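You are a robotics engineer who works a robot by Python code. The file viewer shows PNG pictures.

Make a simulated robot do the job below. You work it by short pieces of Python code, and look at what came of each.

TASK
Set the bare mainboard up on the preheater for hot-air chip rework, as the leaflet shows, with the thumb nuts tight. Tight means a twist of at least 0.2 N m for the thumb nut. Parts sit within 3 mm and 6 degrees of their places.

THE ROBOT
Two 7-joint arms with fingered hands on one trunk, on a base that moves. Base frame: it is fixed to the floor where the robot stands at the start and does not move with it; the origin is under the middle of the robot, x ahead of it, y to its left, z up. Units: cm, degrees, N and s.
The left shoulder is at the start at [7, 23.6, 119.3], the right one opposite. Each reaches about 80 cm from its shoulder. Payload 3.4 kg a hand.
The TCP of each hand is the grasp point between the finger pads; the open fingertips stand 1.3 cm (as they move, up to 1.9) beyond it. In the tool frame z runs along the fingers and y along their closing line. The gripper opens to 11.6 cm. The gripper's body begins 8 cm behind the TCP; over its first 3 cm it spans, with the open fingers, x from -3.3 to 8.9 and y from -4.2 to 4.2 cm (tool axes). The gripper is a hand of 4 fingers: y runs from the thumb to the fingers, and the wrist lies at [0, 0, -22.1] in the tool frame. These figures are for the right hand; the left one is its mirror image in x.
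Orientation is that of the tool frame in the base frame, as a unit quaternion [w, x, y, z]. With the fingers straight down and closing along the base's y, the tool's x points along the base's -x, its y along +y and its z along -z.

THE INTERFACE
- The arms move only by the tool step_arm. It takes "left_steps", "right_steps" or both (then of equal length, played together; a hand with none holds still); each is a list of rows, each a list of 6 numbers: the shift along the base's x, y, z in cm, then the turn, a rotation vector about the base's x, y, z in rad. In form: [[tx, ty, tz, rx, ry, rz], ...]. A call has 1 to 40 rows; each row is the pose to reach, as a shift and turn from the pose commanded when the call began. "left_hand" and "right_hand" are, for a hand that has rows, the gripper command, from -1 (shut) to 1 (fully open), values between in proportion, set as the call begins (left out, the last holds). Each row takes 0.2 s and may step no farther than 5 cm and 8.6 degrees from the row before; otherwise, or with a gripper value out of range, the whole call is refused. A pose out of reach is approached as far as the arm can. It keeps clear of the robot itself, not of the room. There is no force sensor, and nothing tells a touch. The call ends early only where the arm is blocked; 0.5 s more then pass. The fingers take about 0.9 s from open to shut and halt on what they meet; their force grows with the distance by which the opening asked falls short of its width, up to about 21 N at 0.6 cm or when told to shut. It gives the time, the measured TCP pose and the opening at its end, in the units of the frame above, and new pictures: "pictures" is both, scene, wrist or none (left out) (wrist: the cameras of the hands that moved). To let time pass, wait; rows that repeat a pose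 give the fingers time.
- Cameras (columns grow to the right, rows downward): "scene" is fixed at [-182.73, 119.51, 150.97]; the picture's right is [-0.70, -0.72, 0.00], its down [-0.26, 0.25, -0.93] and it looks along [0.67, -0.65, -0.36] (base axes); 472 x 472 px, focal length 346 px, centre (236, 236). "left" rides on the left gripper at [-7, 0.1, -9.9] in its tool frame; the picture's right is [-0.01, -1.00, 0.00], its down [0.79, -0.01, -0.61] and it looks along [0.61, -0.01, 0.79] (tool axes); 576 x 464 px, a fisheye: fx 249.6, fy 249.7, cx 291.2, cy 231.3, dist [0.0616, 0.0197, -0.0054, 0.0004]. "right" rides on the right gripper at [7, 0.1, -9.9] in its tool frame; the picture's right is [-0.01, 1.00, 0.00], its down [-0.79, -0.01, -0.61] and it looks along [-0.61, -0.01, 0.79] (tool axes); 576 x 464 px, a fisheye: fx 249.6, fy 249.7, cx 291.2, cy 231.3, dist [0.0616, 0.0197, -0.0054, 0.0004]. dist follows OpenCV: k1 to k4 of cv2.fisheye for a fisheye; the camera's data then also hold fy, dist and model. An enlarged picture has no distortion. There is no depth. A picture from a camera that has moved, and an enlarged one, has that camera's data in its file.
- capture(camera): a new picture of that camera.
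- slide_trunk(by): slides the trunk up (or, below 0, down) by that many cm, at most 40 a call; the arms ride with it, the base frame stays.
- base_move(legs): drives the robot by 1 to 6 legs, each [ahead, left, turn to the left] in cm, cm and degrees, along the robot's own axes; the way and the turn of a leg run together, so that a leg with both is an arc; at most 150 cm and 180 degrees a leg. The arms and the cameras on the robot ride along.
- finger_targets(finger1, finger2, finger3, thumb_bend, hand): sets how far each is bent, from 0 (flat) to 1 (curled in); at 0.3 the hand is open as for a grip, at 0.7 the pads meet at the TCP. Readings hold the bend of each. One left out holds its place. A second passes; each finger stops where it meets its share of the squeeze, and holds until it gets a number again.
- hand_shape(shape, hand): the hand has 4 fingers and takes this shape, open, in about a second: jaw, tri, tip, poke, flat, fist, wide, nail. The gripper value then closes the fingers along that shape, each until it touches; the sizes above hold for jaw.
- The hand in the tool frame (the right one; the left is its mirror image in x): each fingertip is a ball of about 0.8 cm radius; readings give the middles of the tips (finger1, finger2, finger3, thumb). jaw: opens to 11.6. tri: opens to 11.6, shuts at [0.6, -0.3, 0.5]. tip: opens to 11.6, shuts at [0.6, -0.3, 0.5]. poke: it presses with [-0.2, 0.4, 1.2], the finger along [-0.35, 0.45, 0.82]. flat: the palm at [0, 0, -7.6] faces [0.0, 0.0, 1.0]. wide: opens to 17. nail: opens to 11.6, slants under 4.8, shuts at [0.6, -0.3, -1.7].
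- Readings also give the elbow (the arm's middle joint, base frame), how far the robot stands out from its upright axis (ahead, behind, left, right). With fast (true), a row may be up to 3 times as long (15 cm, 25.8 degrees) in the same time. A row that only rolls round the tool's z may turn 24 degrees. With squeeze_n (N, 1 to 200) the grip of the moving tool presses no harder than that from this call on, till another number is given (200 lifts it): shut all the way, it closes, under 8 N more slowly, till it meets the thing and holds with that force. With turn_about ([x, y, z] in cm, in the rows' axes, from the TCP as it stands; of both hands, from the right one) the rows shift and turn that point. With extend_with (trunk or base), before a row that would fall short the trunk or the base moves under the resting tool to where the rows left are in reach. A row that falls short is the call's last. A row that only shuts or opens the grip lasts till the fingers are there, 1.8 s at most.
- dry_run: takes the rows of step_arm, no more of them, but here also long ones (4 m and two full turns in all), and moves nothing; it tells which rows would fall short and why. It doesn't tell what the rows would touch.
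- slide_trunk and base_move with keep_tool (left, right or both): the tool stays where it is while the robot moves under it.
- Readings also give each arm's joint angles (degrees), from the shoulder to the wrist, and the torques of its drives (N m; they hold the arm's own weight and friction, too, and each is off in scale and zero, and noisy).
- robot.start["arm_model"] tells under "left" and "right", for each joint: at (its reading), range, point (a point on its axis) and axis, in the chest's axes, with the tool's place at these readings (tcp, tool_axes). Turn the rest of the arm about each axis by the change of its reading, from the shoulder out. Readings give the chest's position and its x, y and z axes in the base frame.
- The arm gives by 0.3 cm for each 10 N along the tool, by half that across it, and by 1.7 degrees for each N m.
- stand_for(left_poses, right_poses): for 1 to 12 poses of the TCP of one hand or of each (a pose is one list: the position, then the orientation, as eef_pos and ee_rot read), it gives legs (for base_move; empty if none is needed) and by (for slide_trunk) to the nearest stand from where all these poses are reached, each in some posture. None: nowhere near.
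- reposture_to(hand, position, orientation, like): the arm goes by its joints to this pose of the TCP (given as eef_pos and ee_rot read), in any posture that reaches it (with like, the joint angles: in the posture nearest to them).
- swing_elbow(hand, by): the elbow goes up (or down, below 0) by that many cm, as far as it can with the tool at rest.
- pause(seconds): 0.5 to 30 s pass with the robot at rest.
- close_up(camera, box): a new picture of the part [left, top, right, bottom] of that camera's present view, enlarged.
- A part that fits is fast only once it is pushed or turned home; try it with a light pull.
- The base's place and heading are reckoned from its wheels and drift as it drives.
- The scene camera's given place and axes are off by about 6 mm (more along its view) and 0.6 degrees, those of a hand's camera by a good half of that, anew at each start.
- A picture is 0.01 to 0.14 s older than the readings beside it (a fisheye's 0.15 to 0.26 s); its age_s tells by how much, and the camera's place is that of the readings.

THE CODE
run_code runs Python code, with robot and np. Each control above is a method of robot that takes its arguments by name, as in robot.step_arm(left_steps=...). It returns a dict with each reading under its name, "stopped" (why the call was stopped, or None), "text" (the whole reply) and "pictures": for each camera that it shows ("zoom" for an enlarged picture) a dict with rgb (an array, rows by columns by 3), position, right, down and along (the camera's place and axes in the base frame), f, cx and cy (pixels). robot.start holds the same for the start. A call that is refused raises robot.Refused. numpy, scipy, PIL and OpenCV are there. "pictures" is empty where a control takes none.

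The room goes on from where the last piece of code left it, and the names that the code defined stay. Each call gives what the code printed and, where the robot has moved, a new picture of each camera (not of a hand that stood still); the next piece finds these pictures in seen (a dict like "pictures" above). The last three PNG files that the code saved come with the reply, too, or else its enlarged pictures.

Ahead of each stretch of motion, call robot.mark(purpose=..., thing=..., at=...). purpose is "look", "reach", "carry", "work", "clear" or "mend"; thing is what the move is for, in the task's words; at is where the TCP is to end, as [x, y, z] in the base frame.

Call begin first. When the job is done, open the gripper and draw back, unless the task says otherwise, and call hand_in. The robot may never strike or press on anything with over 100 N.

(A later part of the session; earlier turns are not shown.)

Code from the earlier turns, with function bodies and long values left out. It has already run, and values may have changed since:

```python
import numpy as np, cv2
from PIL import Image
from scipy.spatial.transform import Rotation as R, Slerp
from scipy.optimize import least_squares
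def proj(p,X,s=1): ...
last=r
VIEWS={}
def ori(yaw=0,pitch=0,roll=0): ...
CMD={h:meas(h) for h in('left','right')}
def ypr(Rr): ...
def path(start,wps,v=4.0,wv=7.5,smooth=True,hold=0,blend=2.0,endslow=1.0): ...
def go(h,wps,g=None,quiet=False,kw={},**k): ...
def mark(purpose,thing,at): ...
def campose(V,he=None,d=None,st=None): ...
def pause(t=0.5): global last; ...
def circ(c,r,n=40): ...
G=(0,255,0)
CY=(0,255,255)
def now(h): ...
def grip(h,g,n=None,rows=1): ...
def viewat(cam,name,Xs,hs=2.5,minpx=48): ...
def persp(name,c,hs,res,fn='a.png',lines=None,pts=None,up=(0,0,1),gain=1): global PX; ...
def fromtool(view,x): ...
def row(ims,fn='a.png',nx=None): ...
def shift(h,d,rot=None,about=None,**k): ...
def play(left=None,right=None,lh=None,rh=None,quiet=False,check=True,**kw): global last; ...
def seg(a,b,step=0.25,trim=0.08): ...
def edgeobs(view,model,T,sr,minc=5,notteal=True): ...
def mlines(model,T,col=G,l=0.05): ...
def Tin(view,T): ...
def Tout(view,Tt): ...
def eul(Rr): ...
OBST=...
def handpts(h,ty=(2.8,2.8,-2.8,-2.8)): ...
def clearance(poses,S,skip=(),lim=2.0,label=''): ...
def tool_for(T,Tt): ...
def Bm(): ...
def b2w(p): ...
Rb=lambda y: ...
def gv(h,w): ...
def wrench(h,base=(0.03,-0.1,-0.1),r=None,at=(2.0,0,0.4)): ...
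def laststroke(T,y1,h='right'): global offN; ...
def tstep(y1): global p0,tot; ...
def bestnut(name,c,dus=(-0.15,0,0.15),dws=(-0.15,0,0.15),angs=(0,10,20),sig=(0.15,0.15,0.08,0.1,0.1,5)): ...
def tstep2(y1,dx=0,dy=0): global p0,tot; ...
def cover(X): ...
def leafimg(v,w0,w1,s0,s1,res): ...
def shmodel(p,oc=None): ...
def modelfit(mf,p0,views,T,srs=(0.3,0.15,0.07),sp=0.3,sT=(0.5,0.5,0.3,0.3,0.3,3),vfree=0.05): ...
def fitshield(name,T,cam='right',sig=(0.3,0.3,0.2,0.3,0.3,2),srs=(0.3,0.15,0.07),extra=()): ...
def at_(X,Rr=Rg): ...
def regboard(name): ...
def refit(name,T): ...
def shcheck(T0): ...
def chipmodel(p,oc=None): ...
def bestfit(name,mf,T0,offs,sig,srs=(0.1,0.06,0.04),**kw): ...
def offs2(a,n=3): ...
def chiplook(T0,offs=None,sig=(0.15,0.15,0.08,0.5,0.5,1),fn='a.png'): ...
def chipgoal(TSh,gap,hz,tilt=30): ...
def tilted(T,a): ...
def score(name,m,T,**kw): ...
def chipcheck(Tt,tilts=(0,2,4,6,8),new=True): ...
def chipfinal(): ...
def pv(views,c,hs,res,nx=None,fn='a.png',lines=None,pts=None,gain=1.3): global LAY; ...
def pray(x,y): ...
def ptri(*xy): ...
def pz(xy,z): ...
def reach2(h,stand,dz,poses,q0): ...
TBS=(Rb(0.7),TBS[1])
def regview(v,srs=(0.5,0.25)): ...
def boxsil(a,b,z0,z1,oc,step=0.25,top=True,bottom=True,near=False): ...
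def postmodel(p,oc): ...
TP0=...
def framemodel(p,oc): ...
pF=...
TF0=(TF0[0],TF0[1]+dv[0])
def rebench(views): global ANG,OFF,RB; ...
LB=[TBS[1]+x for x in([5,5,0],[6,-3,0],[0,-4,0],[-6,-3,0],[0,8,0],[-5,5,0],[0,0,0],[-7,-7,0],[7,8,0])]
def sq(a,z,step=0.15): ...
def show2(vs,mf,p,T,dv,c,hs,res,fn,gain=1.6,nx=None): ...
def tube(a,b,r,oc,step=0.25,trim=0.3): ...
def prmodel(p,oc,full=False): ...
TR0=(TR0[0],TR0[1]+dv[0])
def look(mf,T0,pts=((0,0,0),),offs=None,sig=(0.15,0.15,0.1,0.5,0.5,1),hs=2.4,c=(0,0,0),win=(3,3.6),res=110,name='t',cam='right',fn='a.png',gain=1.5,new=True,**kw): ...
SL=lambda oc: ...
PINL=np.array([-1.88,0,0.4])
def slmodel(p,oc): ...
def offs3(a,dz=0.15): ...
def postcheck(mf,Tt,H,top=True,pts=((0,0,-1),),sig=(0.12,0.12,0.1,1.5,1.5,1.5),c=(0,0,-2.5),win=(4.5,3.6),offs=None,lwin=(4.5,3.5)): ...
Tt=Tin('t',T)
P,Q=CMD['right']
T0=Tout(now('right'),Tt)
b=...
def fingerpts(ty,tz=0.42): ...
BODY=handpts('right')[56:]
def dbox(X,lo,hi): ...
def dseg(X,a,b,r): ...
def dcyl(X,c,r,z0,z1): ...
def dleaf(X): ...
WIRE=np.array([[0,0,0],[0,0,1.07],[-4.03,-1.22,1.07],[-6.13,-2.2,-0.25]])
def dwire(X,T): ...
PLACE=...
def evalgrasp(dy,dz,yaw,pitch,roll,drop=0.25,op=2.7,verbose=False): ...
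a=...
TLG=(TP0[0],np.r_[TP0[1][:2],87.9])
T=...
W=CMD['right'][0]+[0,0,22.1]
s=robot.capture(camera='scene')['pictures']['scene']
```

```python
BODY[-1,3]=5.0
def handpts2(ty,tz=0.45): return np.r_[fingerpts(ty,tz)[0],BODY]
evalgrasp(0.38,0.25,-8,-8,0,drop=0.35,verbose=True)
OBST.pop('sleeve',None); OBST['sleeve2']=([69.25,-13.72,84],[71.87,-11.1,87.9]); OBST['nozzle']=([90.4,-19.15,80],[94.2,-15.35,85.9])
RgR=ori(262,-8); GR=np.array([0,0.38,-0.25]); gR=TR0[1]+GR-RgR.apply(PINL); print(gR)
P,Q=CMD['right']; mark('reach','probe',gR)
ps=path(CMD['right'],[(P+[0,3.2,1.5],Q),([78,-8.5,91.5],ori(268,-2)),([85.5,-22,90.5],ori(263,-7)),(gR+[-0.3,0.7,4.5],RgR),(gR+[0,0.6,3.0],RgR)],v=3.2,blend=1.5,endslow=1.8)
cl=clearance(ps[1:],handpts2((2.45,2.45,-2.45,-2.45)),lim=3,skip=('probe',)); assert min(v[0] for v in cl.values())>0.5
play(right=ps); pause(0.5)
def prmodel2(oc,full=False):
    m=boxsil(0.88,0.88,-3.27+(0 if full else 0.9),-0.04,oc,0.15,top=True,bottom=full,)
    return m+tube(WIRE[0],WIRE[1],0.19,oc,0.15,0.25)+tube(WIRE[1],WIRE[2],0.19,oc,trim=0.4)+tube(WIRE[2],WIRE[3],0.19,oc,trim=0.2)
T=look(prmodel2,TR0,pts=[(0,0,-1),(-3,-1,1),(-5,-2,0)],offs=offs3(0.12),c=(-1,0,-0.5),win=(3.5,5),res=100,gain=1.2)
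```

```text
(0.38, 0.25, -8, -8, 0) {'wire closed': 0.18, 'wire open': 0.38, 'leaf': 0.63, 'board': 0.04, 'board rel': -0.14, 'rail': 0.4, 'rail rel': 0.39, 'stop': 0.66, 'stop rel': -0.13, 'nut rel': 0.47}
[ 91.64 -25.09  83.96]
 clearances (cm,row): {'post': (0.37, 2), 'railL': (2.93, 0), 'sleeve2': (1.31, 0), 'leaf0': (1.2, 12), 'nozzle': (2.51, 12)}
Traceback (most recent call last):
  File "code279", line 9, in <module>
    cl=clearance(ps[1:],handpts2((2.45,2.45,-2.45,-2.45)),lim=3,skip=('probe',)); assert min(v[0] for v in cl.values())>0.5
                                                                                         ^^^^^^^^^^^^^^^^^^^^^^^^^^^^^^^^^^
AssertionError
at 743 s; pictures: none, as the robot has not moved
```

```python
ps=path(CMD['right'],[(P+[0,4.3,1.8],Q),([78.5,-7.0,91.5],ori(268,-2)),([85.5,-22,90.5],ori(263,-7)),(gR+[-0.3,0.7,4.5],RgR),(gR+[0,0.6,3.0],RgR)],v=3.2,blend=1.5,endslow=1.8)
cl=clearance(ps[1:],handpts2((2.45,2.45,-2.45,-2.45)),lim=3,skip=('probe',)); assert min(v[0] for v in cl.values())>0.8
play(right=ps); pause(0.5)
def prmodel2(oc,full=False):
    m=boxsil(0.88,0.88,-3.27+(0 if full else 0.9),-0.04,oc,0.15,top=True,bottom=full,)
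    return m+tube(WIRE[0],WIRE[1],0.19,oc,0.15,0.25)+tube(WIRE[1],WIRE[2],0.19,oc,trim=0.4)+tube(WIRE[2],WIRE[3],0.19,oc,trim=0.2)
T=look(prmodel2,TR0,pts=[(0,0,-1),(-3,-1,1),(-5,-2,0)],offs=offs3(0.12),c=(-1,0,-0.5),win=(3.5,5),res=100,gain=1.2)
```

```text
clearances (cm,row): {'post': (1.54, 0), 'railL': (2.34, 1), 'sleeve2': (1.44, 0), 'leaf0': (1.2, 13), 'nozzle': (2.51, 13)}
t=746.8 right: p=[ 91.66 -24.54  86.91] ypr=[-97.69  -7.83   0.09] dcmd=[ 0.01 -0.05 -0.05] drot=[-0.18 -0.07  0.29] w=3.31 q=[53.3, 75.0, -86.1, 77.4, -87.2, 50.5, -126.5] tq=[7.85, 7.26, 5.3, -0.22, 0.05, -0.24, -0.09] stop=None
fit score 76 / 118 [ 91.36 -27.3   83.7 ] [-0.17 -0.43 -0.22] in tool [-3.17  0.25  2.76]
at 747 s; pictures: scene, right, a.png
```

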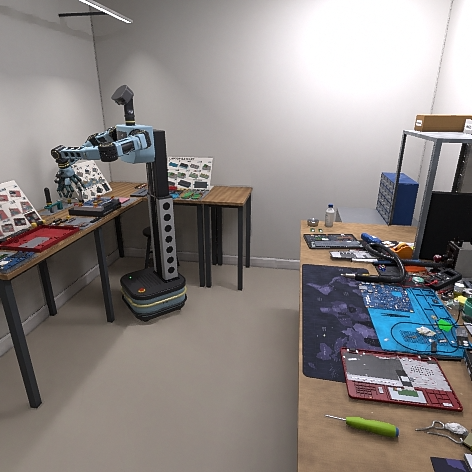

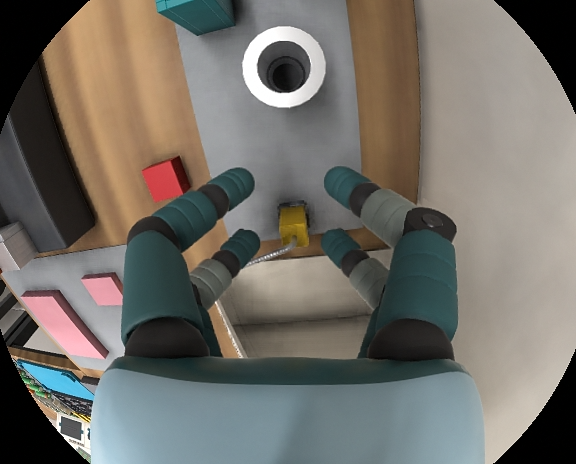

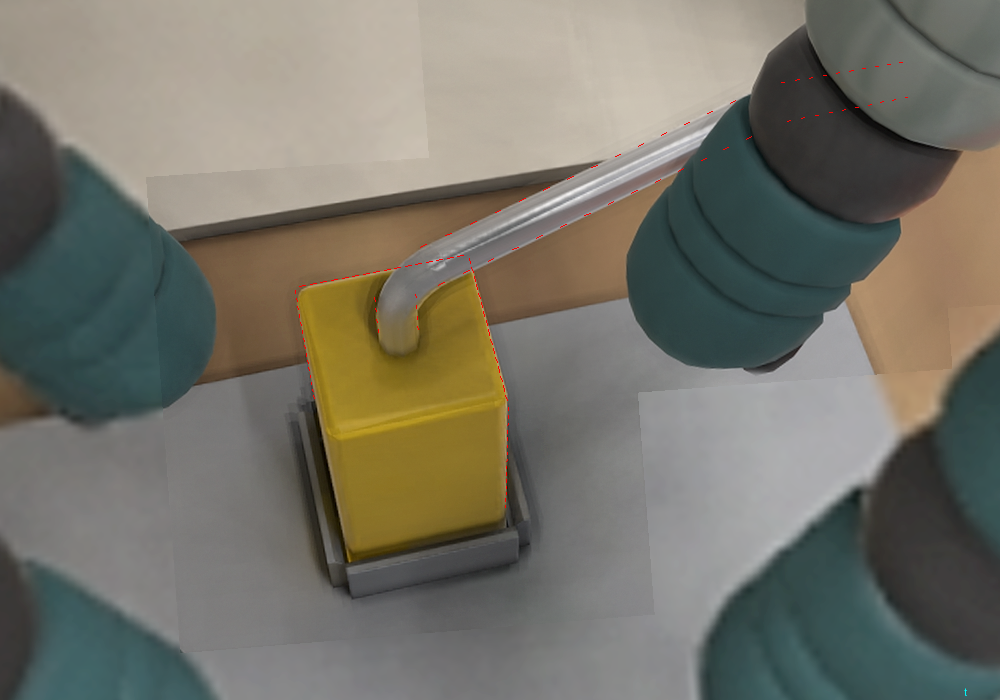

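```python
def rsil(a,b,r,oc,inside,step=0.15,trim=0.1):
    a,b=np.array(a,float),np.array(b,float); t=(b-a)/np.linalg.norm(b-a); n=np.cross(t,oc-(a+b)/2); n/=np.linalg.norm(n)
    if n@((a+b)/2-inside)<0: n=-n
    return seg(a+r*n,b+r*n,step,trim)
def rbox(a,z0,z1,r,oc,step=0.15,bottom=False):
    c=a-r; C=[(c,c),(c,-c),(-c,-c),(-c,c)]; vis=[oc[0]>a,oc[1]<-a,oc[0]<-a,oc[1]>a]; m=[]; ins=np.array([0,0,(z0+z1)/2])
    for i in range(4):
        p,q=C[i],C[(i+1)%4]
        if not vis[i]: m+=rsil([*p,z1-r],[*q,z1-r],r,oc,ins,step,0.02)
        elif bottom: m+=rsil([*p,z0+r],[*q,z0+r],r,oc,ins,step,0.02)
        if vis[i]!=vis[i-1]: m+=rsil([*p,z0+r],[*p,z1-r],r,oc,ins,step,0.02)
    return m
def prmodel(p,oc,full=False):
    a,hz,x1,y1,x2,y2,z2,r=p[:8]; m=rbox(a,-3.27+(0 if full else 0.85),0,0.1,oc,bottom=full)
    return m+tube([0,0,0],[0,0,hz],r,oc,0.12,0.2)[:0]+tube([0,0,0.05],[0,0,hz-0.35],r,oc,0.1,0.05)+tube([0,0,hz],[x1,y1,hz],r,oc,trim=0.4)+tube([x1,y1,hz],[x2,y2,z2],r,oc,trim=0.25)
VIEWS['R29']=VIEWS['t']; vs=['R29','R27','R1','R22','L4']
pR,TR1,dv=modelfit(prmodel,[0.9,1.07,-4.03,-1.22,-6.13,-2.2,-0.25,0.19],vs,(Rb(0),np.array([91.4,-27.3,83.52])),srs=(0.15,0.08,0.05,0.04,0.04),sp=0.08,sT=(0.2,0.2,0.15,0.1,0.1,1),vfree=0.07)
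show2(vs[:4],prmodel,pR,TR1,dv,TR1[1]+[-1,-0.3,-0.6],(3,3.6),120,'a.png',nx=2,gain=1.2); print(TR1[1]+dv[0])
```

```text
p [ 0.89  1.03 -4.01 -1.19 -6.14 -2.16 -0.27  0.19] T [ 91.4  -27.31  83.56] [ 0.33 -0.02 -0.  ] inl [(88, 90), (85, 93), (105, 109), (103, 108), (79, 92)] dv [[-0.05, -0.04, 0.05], [-0.02, 0.07, 0.02], [0.03, -0.02, 0.02], [0.01, -0.02, -0.07], [0.03, 0.0, -0.01]]
[ 91.36 -27.35  83.61]
at 747 s; pictures: a.png
```

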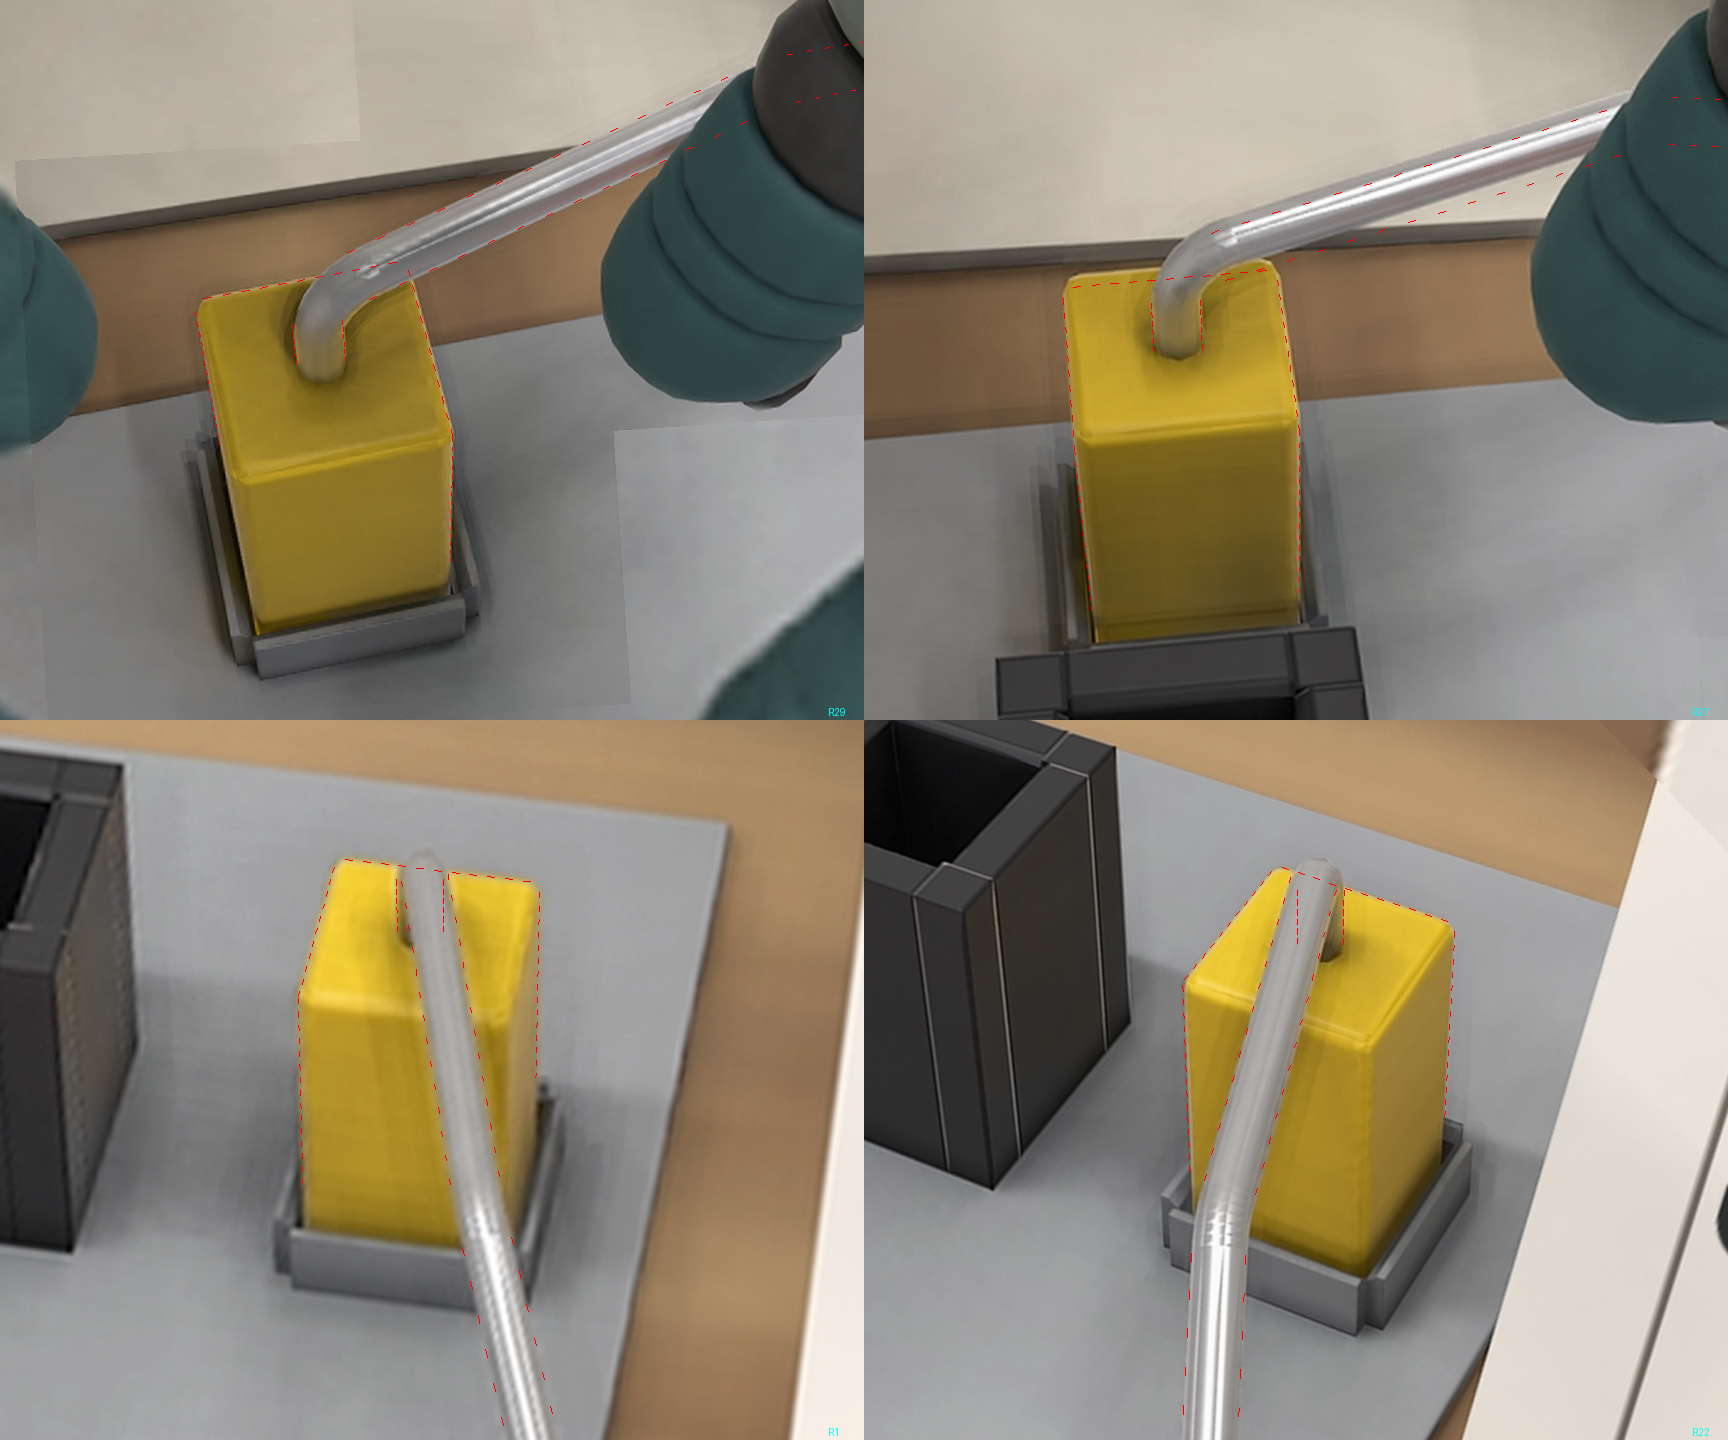

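```python
HR=3.34; PR=lambda oc:prmodel(pR,oc); T=(TR1[0],TR1[1]+dv[0]); GR=np.array([0,0.38,-0.3])
P,Q=CMD['right']; Tt=Tin('R29',T); X=P+Q.apply(Tt[1]+Tt[0].apply(GR)); g=X-RgR.apply(PINL); print(g)
go('right',[(g+[0,0.4,1.4],RgR),(g,RgR)],g=gv('right',2.8),v=0.8,blend=0.5,endslow=1.5); pause(0.5)
T=look(PR,T,pts=[(0,0,-1),(-3,-1,1),(2,0,0)],offs=offs3(0.12),c=(-0.5,0,-0.5),win=(3.2,4.5),res=120,gain=1.2,sig=(0.15,0.15,0.1,0.3,0.3,0.5))
def tipsin(T,name='t',idx=(1,2)):
    tb=fromtool(name,np.array(last['right_fingertips'])[list(idx)]); print('tips in part frame',np.round(T[0].inv().apply(tb-T[1]),2).tolist())
tipsin(T)
```

```text
[ 91.75 -25.14  84.06]
t=749.1 right: p=[ 91.74 -25.23  84.08] ypr=[-97.78  -7.88   0.19] dcmd=[-0.01 -0.09  0.02] drot=[-0.14 -0.17  0.19] w=2.89 q=[50.3, 71.6, -86.5, 71.8, -85.2, 47.2, -129.9] tq=[7.85, 6.68, 5.33, -1.06, 0.13, -0.3, -0.12] stop=None
fit score 75 / 110 [ 91.43 -27.33  83.58] [-0.07 -0.17 -0.07] in tool [-2.28 -0.06  0.1 ]
tips in part frame [[2.34, 0.12, -0.25], [-2.11, 0.79, -0.27]]
at 750 s; pictures: scene, right, a.png
```

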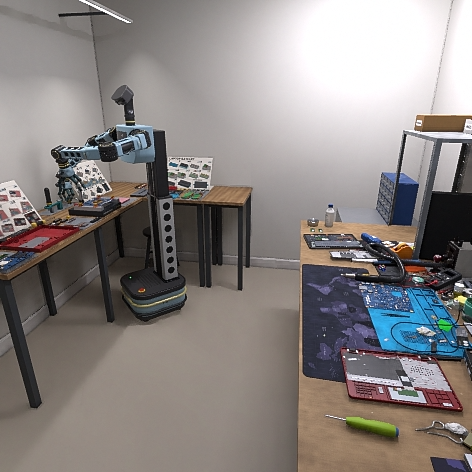

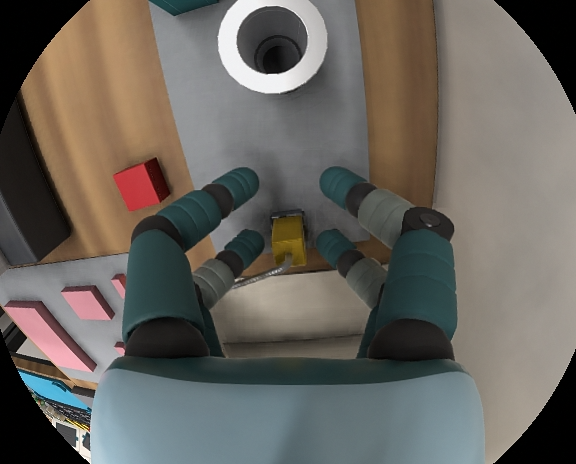

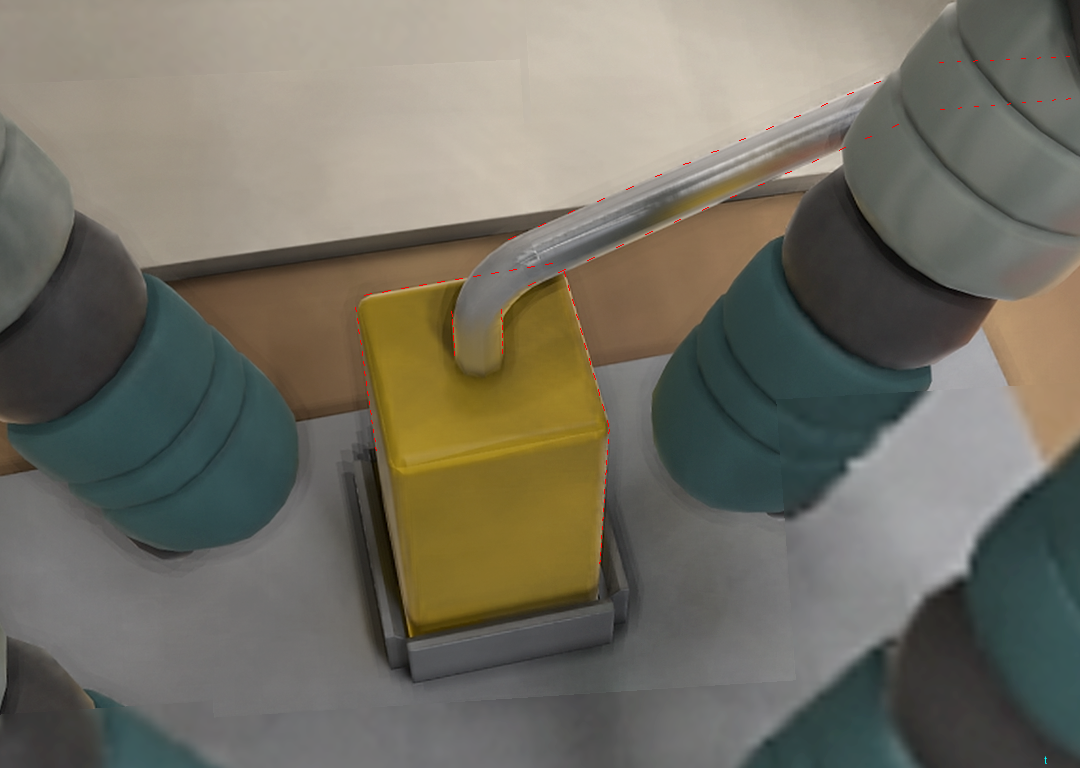

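```python
go('right',[shift('right',[-0.1,-0.13,-0.08])],v=0.2,quiet=True)
grip('right',-1,4); pause(0.7); print(last['right_fingertips'])
T=look(PR,T,pts=[(0,0,-1),(-3,-1,1),(2,0,0)],offs=offs3(0.1,0.1),c=(-0.5,0,-0.5),win=(3.2,4.5),res=120,gain=1.2,sig=(0.15,0.15,0.08,1,1,1)); tipsin(T); Tt=Tin('t',T)
```

```text
grip 0.12 [[1.97, 0.74, 0.51], [-1.93, 1.6, 0.54], [-1.89, -1.59, 0.43], [1.82, -0.64, 0.45]] [0.7, 0.65, 0.65, 0.7] None
[[1.97, 0.74, 0.51], [-1.88, 1.54, 0.41], [-1.89, -1.59, 0.43], [1.74, -0.48, 0.47]]
fit score 54 / 110 [ 91.37 -27.41  83.57] [-0.59 -0.27  0.17] in tool [-2.19  0.04  0.22]
tips in part frame [[1.53, 0.14, -0.15], [-1.58, 0.53, -0.16]]
at 753 s; pictures: scene, right, a.png
```

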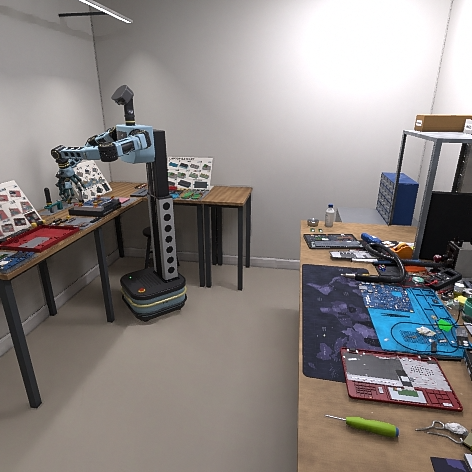

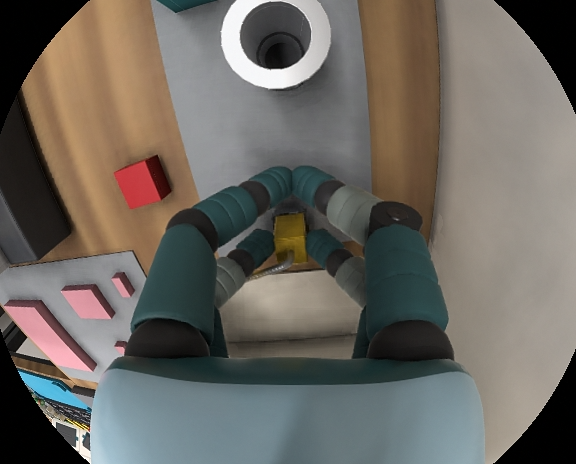

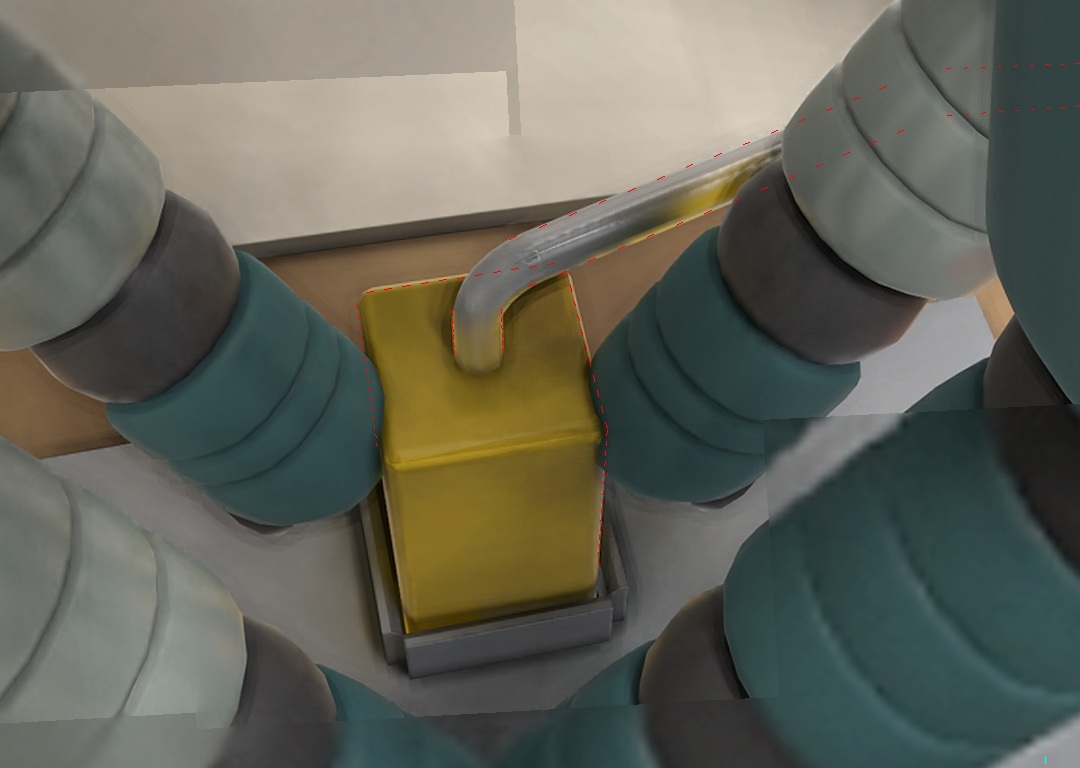

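```python
P,Q=CMD['right']; mark('carry','probe',tool_for((TF0[0],TF0[1]+[0,0,HR-0.5]),Tt)[0])
go('right',[(P+[0,0,1.3],Q)],v=0.5); pause(0.5); print(last['right_fingertips'])
PRF=lambda oc:prmodel(pR,oc,True)
T=look(PRF,Tout(now('right'),Tt),pts=[(0,0,-1),(-3,-1,1),(2,0,0)],offs=offs3(0.1,0.1),c=(-0.5,0,-0.9),win=(3.2,4.5),res=120,gain=1.2,sig=(0.15,0.15,0.1,2,2,2)); tipsin(T); Tt=Tin('t',T)
```

```text
t=754.4 right: p=[ 91.64 -25.31  85.28] ypr=[-97.78  -7.88   0.19] dcmd=[-0.01 -0.04 -0.  ] drot=[-0.14 -0.17  0.19] w=0.02 q=[51.0, 73.6, -86.1, 74.3, -85.8, 48.2, -129.0] tq=[8.76, 7.59, 5.57, -0.49, 0.17, -0.16, -0.13] stop=None
[[1.97, 0.74, 0.51], [-1.88, 1.54, 0.41], [-1.89, -1.59, 0.43], [1.74, -0.48, 0.47]]
fit score 87 / 144 [ 91.39 -27.47  84.68] [-1.48 -1.01  1.55] in tool [-2.18  0.04  0.21]
tips in part frame [[1.53, 0.15, -0.18], [-1.58, 0.5, -0.16]]
at 755 s; pictures: scene, right, a.png
```

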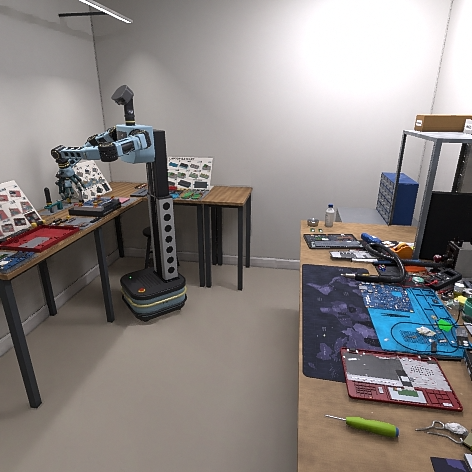

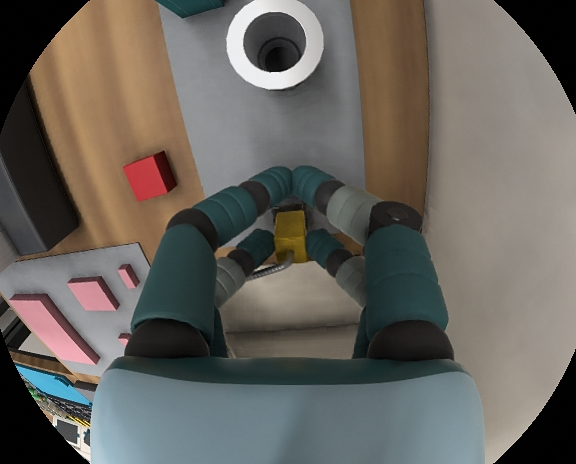

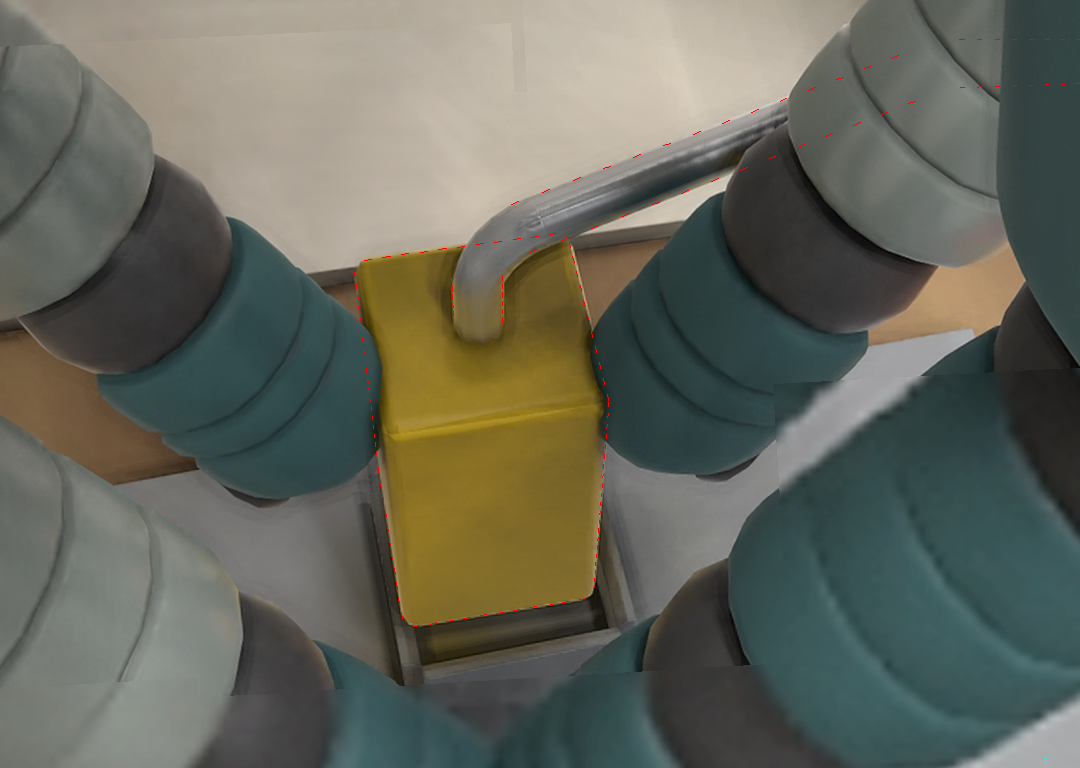

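```python
TRG=(Rb(0.3),np.r_[TF0[1][:2],84.47+HR])
hv=tool_for((TRG[0],TRG[1]+[0,0,1.1]),Tt); print(hv[0],ypr(hv[1])); P,Q=CMD['right']
ps=path(CMD['right'],[(P+[-0.7,1.5,4.5],Q),([84,-14,91.3],hv[1]),([79.5,-4.5,91],hv[1]),(hv[0]+[1,0,1.3],hv[1]),hv],v=4.0,blend=2.0,endslow=1.8); print(len(ps))
Wp=[WIRE[i]+(WIRE[i+1]-WIRE[i])*t for i in(1,2) for t in np.linspace(0,1,8)]
S=np.array([[*(Tt[1]+Tt[0].apply([x,y,-HR+0.15])),0.15] for x in(-0.75,0.75) for y in(-0.75,0.75)]+[[*(Tt[1]+Tt[0].apply(p)),0.2] for p in Wp])
dense=path(CMD['right'],ps,v=0.7,smooth=False,blend=0)
c1=clearance(dense,S,lim=3,skip=('probe',),label='probe'); c2=clearance(dense,handpts2((0.6,1.55,-1.55,-0.6)),lim=3,skip=('probe',))
assert min(v[0] for v in list(c1.values())+list(c2.values()))>0.5
play(right=ps); pause(0.5)
def framecheck(Tt,offs=None):
    T0=Tout(now('right'),Tt)
    viewat('right','t',[T0[1]+T0[0].apply(p) for p in[(0,0,-1),(0,0,-3),(-3,-1,1),(-5,-2,0)]]+[TBS[1]+x for x in([5,5,0],[6,-3,0],[0,-4,0],[0,8,0],[0,0,0],[7,8,0],[6,-8,0],[-4,6,0])],hs=2.2,minpx=30); regview('t')
    T0=Tout('t',Tt); best=None
    for a in(0,2,4):
        Ta=(R.from_euler('x',a,degrees=True)*T0[0],T0[1]); T,m=bestfit('t',PRF,Ta,[[0,y,z] for y in(-0.08,0.08) for z in(-0.08,0.08)],(0.1,0.1,0.08,2,2,2)); sc=score('t',m,T)
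        if best is None or sc>best[0]: best=(sc,T,m)
    sc,T,m=best; b=T[1]+T[0].apply([0,0,-HR]); print('>>> bottom rel. frame floor',b-np.r_[TF0[1][:2],84.47],'top',T[1]-TRG[1],'rot',eul(T[0])); tipsin(T)
    mf=framemodel(pF,TF0[0].inv().apply(campose(VIEWS['t'])[0]-TF0[1]))
    a=persp('t',T[1]-[0.5,0,1.6],(3.6,3.6),120,fn=None,gain=1.3,lines=mlines(m,T,col=(255,0,0),l=0.03)+mlines(mf,TF0,l=0.03))
    viewat('left','tl',[T[1]-[0,0,1.5],T[1]+[-4,-1,0]]+LB[:6],hs=3,minpx=30); regview('tl'); oc=lambda TT:TT[0].inv().apply(campose(VIEWS['tl'])[0]-TT[1])
    b2=persp('tl',T[1]-[1.5,0,1.2],(3.6,4.2),120,fn=None,gain=1.3,lines=mlines(PRF(oc(T)),T,col=(255,0,0),l=0.03)+mlines(framemodel(pF,oc(TF0)),TF0,l=0.03)); row([a,b2]); return T
T=framecheck(Tt)
```

```text
[68.44 -4.8  89.36] [-96.32  -6.17  -0.81]
13
probe clearances (cm,row): {'table': (2.0, 0), 'leaf0': (1.66, 0), 'nozzle': (2.56, 13), 'post': (2.13, 39), 'sleeve2': (2.75, 38), 'pre': (1.07, 53), 'shield': (0.61, 53), 'railL': (2.94, 51)}
 clearances (cm,row): {'leaf0': (0.56, 0), 'nozzle': (2.59, 6), 'railL': (0.64, 53), 'nFL': (1.24, 53), 'post': (2.65, 53), 'sFL': (2.22, 53)}
t=757.9 right: p=[68.5  -4.94 89.3 ] ypr=[-96.35  -6.26  -0.89] dcmd=[ 0.06 -0.14 -0.06] drot=[ 0.1   0.07 -0.02] w=0.02 q=[57.7, 54.1, -89.1, 109.6, -118.9, 67.0, -67.6] tq=[9.72, 2.23, 5.78, 1.91, 0.02, -0.3, -0.21] stop=None
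objfit 15/15 rms 0.008
t offset [-0.01 -0.11  0.05] [ 0.79 -0.04 -0.13]
fit score 85 / 144 [68.27 -6.87 88.96] [-0.9  -0.3   1.55] in tool [-2.08  0.03  0.11]
fit score 87 / 144 [68.27 -6.89 88.94] [-1.02 -0.36  1.72] in tool [-2.09  0.03  0.12]
fit score 86 / 144 [68.26 -6.89 88.94] [-1.02 -0.39  1.82] in tool [-2.1   0.03  0.13]
>>> bottom rel. frame floor [0.05 0.16 1.14] top [0.03 0.06 1.13] rot [-1.02 -0.36  1.72]
tips in part frame [[1.52, 0.09, -0.3], [-1.6, 0.37, -0.26]]
objfit 23/23 rms 0.013
tl offset [ 0.06 -0.02  0.04] [ 0.68  0.02 -0.01]
at 758 s; pictures: scene, right
```

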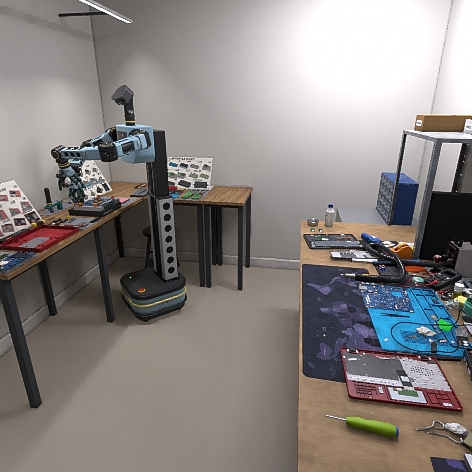

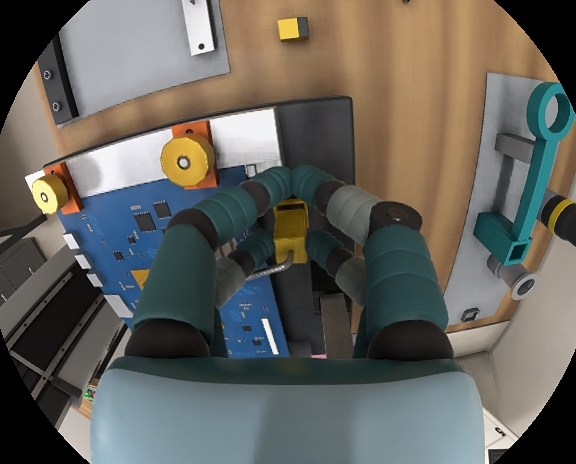

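```python
T=framecheck(Tt); Image.open('a.png').save('d.png')
```

```text
objfit 14/14 rms 0.008
t offset [-0.01 -0.11  0.05] [ 0.79 -0.03 -0.13]
fit score 85 / 144 [68.27 -6.88 88.95] [-1.02 -0.33  1.63] in tool [-2.08  0.03  0.11]
fit score 84 / 144 [68.27 -6.89 88.94] [-1.06 -0.36  1.73] in tool [-2.09  0.03  0.12]
fit score 82 / 144 [68.26 -6.89 88.94] [-1.04 -0.39  1.83] in tool [-2.1   0.03  0.13]
>>> bottom rel. frame floor [0.05 0.16 1.14] top [0.03 0.06 1.14] rot [-1.02 -0.33  1.63]
tips in part frame [[1.52, 0.09, -0.31], [-1.6, 0.37, -0.27]]
objfit 23/23 rms 0.013
tl offset [ 0.06 -0.02  0.04] [ 0.68  0.01 -0.02]
at 758 s; pictures: none, as the robot has not moved
```

```python
import os
print(os.getcwd(),len(os.listdir('.')),[ (f,os.path.getsize(f)) for f in ('a.png','b.png','c.png','d.png')])
im=Image.open('a.png'); print(im.size); im.resize((1400,int(1400*im.size[1]/im.size[0]))).save('b.png')
```

```text
/workdir/runs/start0 14 [('a.png', 1518652), ('b.png', 728746), ('c.png', 879009), ('d.png', 1518652)]
(2016, 864)
at 758 s; pictures: b.png
```

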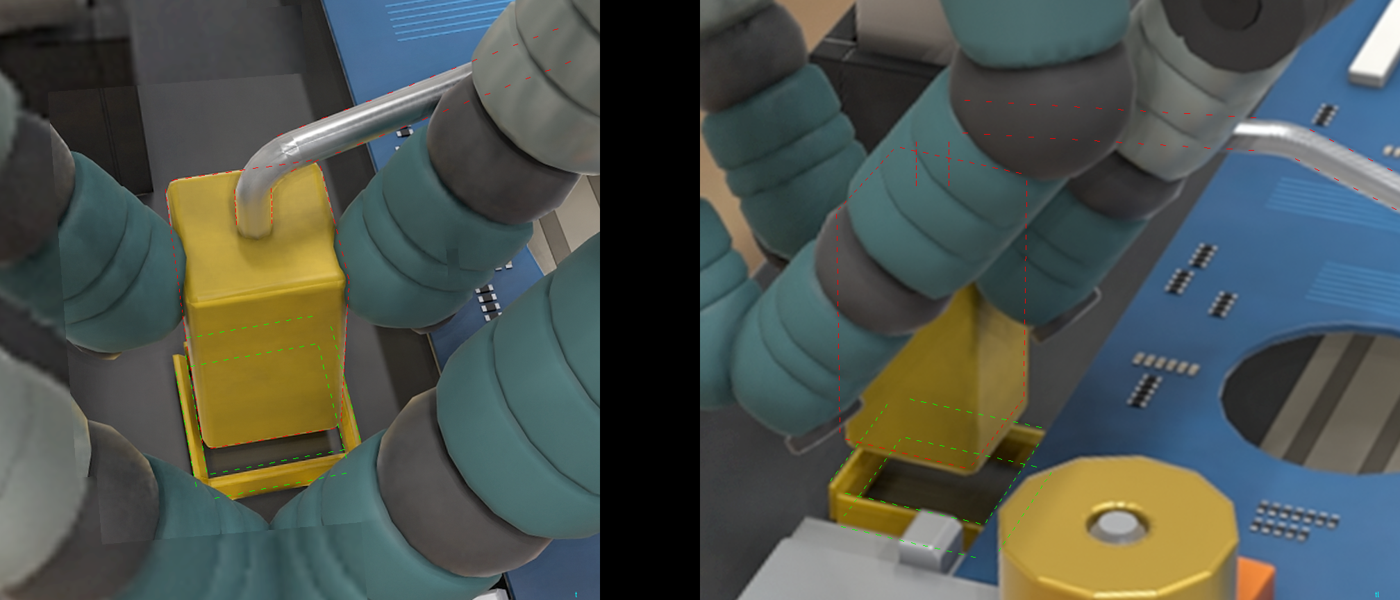

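```python
def jointfit(views,mf,T,sig=(0.1,0.1,0.1,1.5,1.5,1.5),srs=(0.12,0.07,0.04)):
    R0,t0=T; x=np.zeros(6); sig=np.array(sig,float); mk=lambda x:(R.from_rotvec(x[3:]*np.pi/180)*R0,t0+x[:3])
    for sr in srs:
        Tn=mk(x); ms=[mf(Tn[0].inv().apply(campose(VIEWS[v])[0]-Tn[1])) for v in views]; ob=[edgeobs(v,m,Tn,sr) for v,m in zip(views,ms)]; Ps=[np.array([k[0] for k in m]) for m in ms]
        def f(x,raw=False):
            Rr,t=mk(x); es=[((Rr.apply(P)+t-o)*N).sum(1)[ok] for P,(ok,o,N,Y) in zip(Ps,ob)]
            if raw: return es
            e=np.concatenate(es); c=max(sr/5,0.012); return np.r_[np.sign(e)*np.sqrt(np.log1p((e/c)**2))*c/0.03,x/sig]
        x=least_squares(f,x).x
    print('joint',x,[(int((np.abs(e)<0.02).sum()),len(e)) for e in f(x,True)]); return mk(x)
FR_=lambda oc:framemodel(pF,oc)
Tf=jointfit(['t','tl'],FR_,TF0,sig=(0.1,0.1,0.03,0.1,0.1,0.3)); print(Tf[1])
T2=jointfit(['t','tl'],PRF,T); b=T2[1]+T2[0].apply([0,0,-HR]); print(b-Tf[1]+[0,0,0.5],eul(T2[0]))
def two(T,Tf,mf,mf2,c,c2,win=(3.0,3.2),win2=(3.0,3.6),res=130):
    oc=lambda v,TT:TT[0].inv().apply(campose(VIEWS[v])[0]-TT[1])
    row([persp(v,T[1]+cc,w,res,fn=None,gain=1.3,lines=mlines(mf(oc(v,T)),T,col=(255,0,0),l=0.03)+(mlines(mf2(oc(v,Tf)),Tf,l=0.03) if mf2 else [])) for v,cc,w in(('t',c,win),('tl',c2,win2))])
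two(T2,Tf,PRF,FR_,[0,0,-2.2],[-0.5,0,-2.2])
```

```text
joint [-0.    0.05  0.01  0.01  0.    0.02] [(44, 58), (36, 59)]
[68.24 -6.89 84.99]
joint [-0.01 -0.09 -0.15  0.3   0.1   0.94] [(72, 100), (47, 63)]
[0.03 0.03 0.97] [-0.08 -0.23  1.92]
at 758 s; pictures: a.png
```

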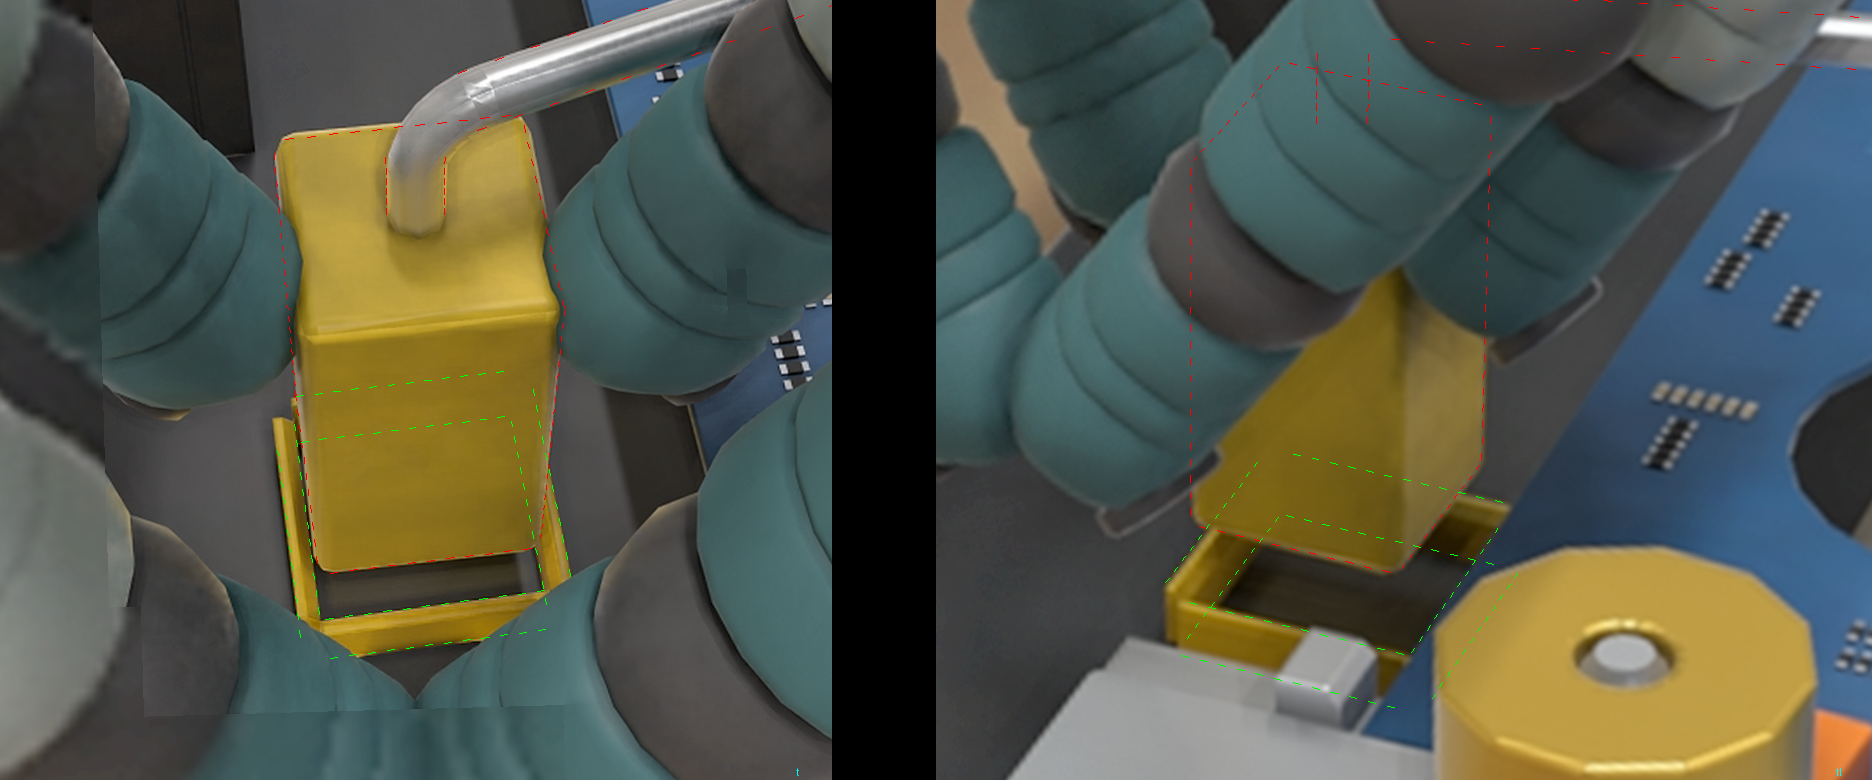

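```python
import inspect
print(list(VIEWS.keys()))
print(T2[1],eul(T2[0]),Tf[1],eul(Tf[0]),TRG[1])
```

```text
['R1', 'L1', 'R2', 'R3', 'L2', 'R4', 'R5', 'R6', 'R7', 'R8', 'R9', 't', 'R10', 'R11', 'R12', 'S1', 'L3', 'L4', 'R13', 'L5', 'L6', 'L7', 'L8', 'L9', 'L10', 'L11', 'L12', 'R14', 'S2', 'R15', 'R16', 'R17', 'S3', 'R18', 'R19', 'S4', 't2', 'tl', 'L13', 'R20', 'tl2', 'L14', 'R21', 'R22', 'L15', 'R23', 't3', 'R24', 'L16', 'R25', 'L17', 'R26', 'L18', 'R27', 'R28', 'S5', 'R29']
[68.26 -6.97 88.8 ] [-0.08 -0.23  1.92] [68.24 -6.89 84.99] [0.11 0.02 0.02] [68.24 -6.94 87.81]
at 758 s; pictures: none, as the robot has not moved
```

```python
TtP=Tin('t',T2)
print(TtP[1], CMD['right'][0], ypr(CMD['right'][1]))
two(T2,Tf,PRF,lambda oc:framemodel(pF,oc),np.array([-0.5,0,-1.9]),np.array([-1,0,-1.6]),win=(3.2,3.2),win2=(3.2,3.6),res=125)
print(last['right_fingertips'],last['right_gripper_width'])
print(HR,pF)
```

```text
[-2.19  0.03  0.25] [68.44 -4.8  89.36] [-96.32  -6.17  -0.81]
[[1.97, 0.74, 0.51], [-1.88, 1.54, 0.41], [-1.89, -1.59, 0.43], [1.74, -0.48, 0.47]] 0.02
3.34 [0.95 1.12 0.49]
at 758 s; pictures: a.png
```

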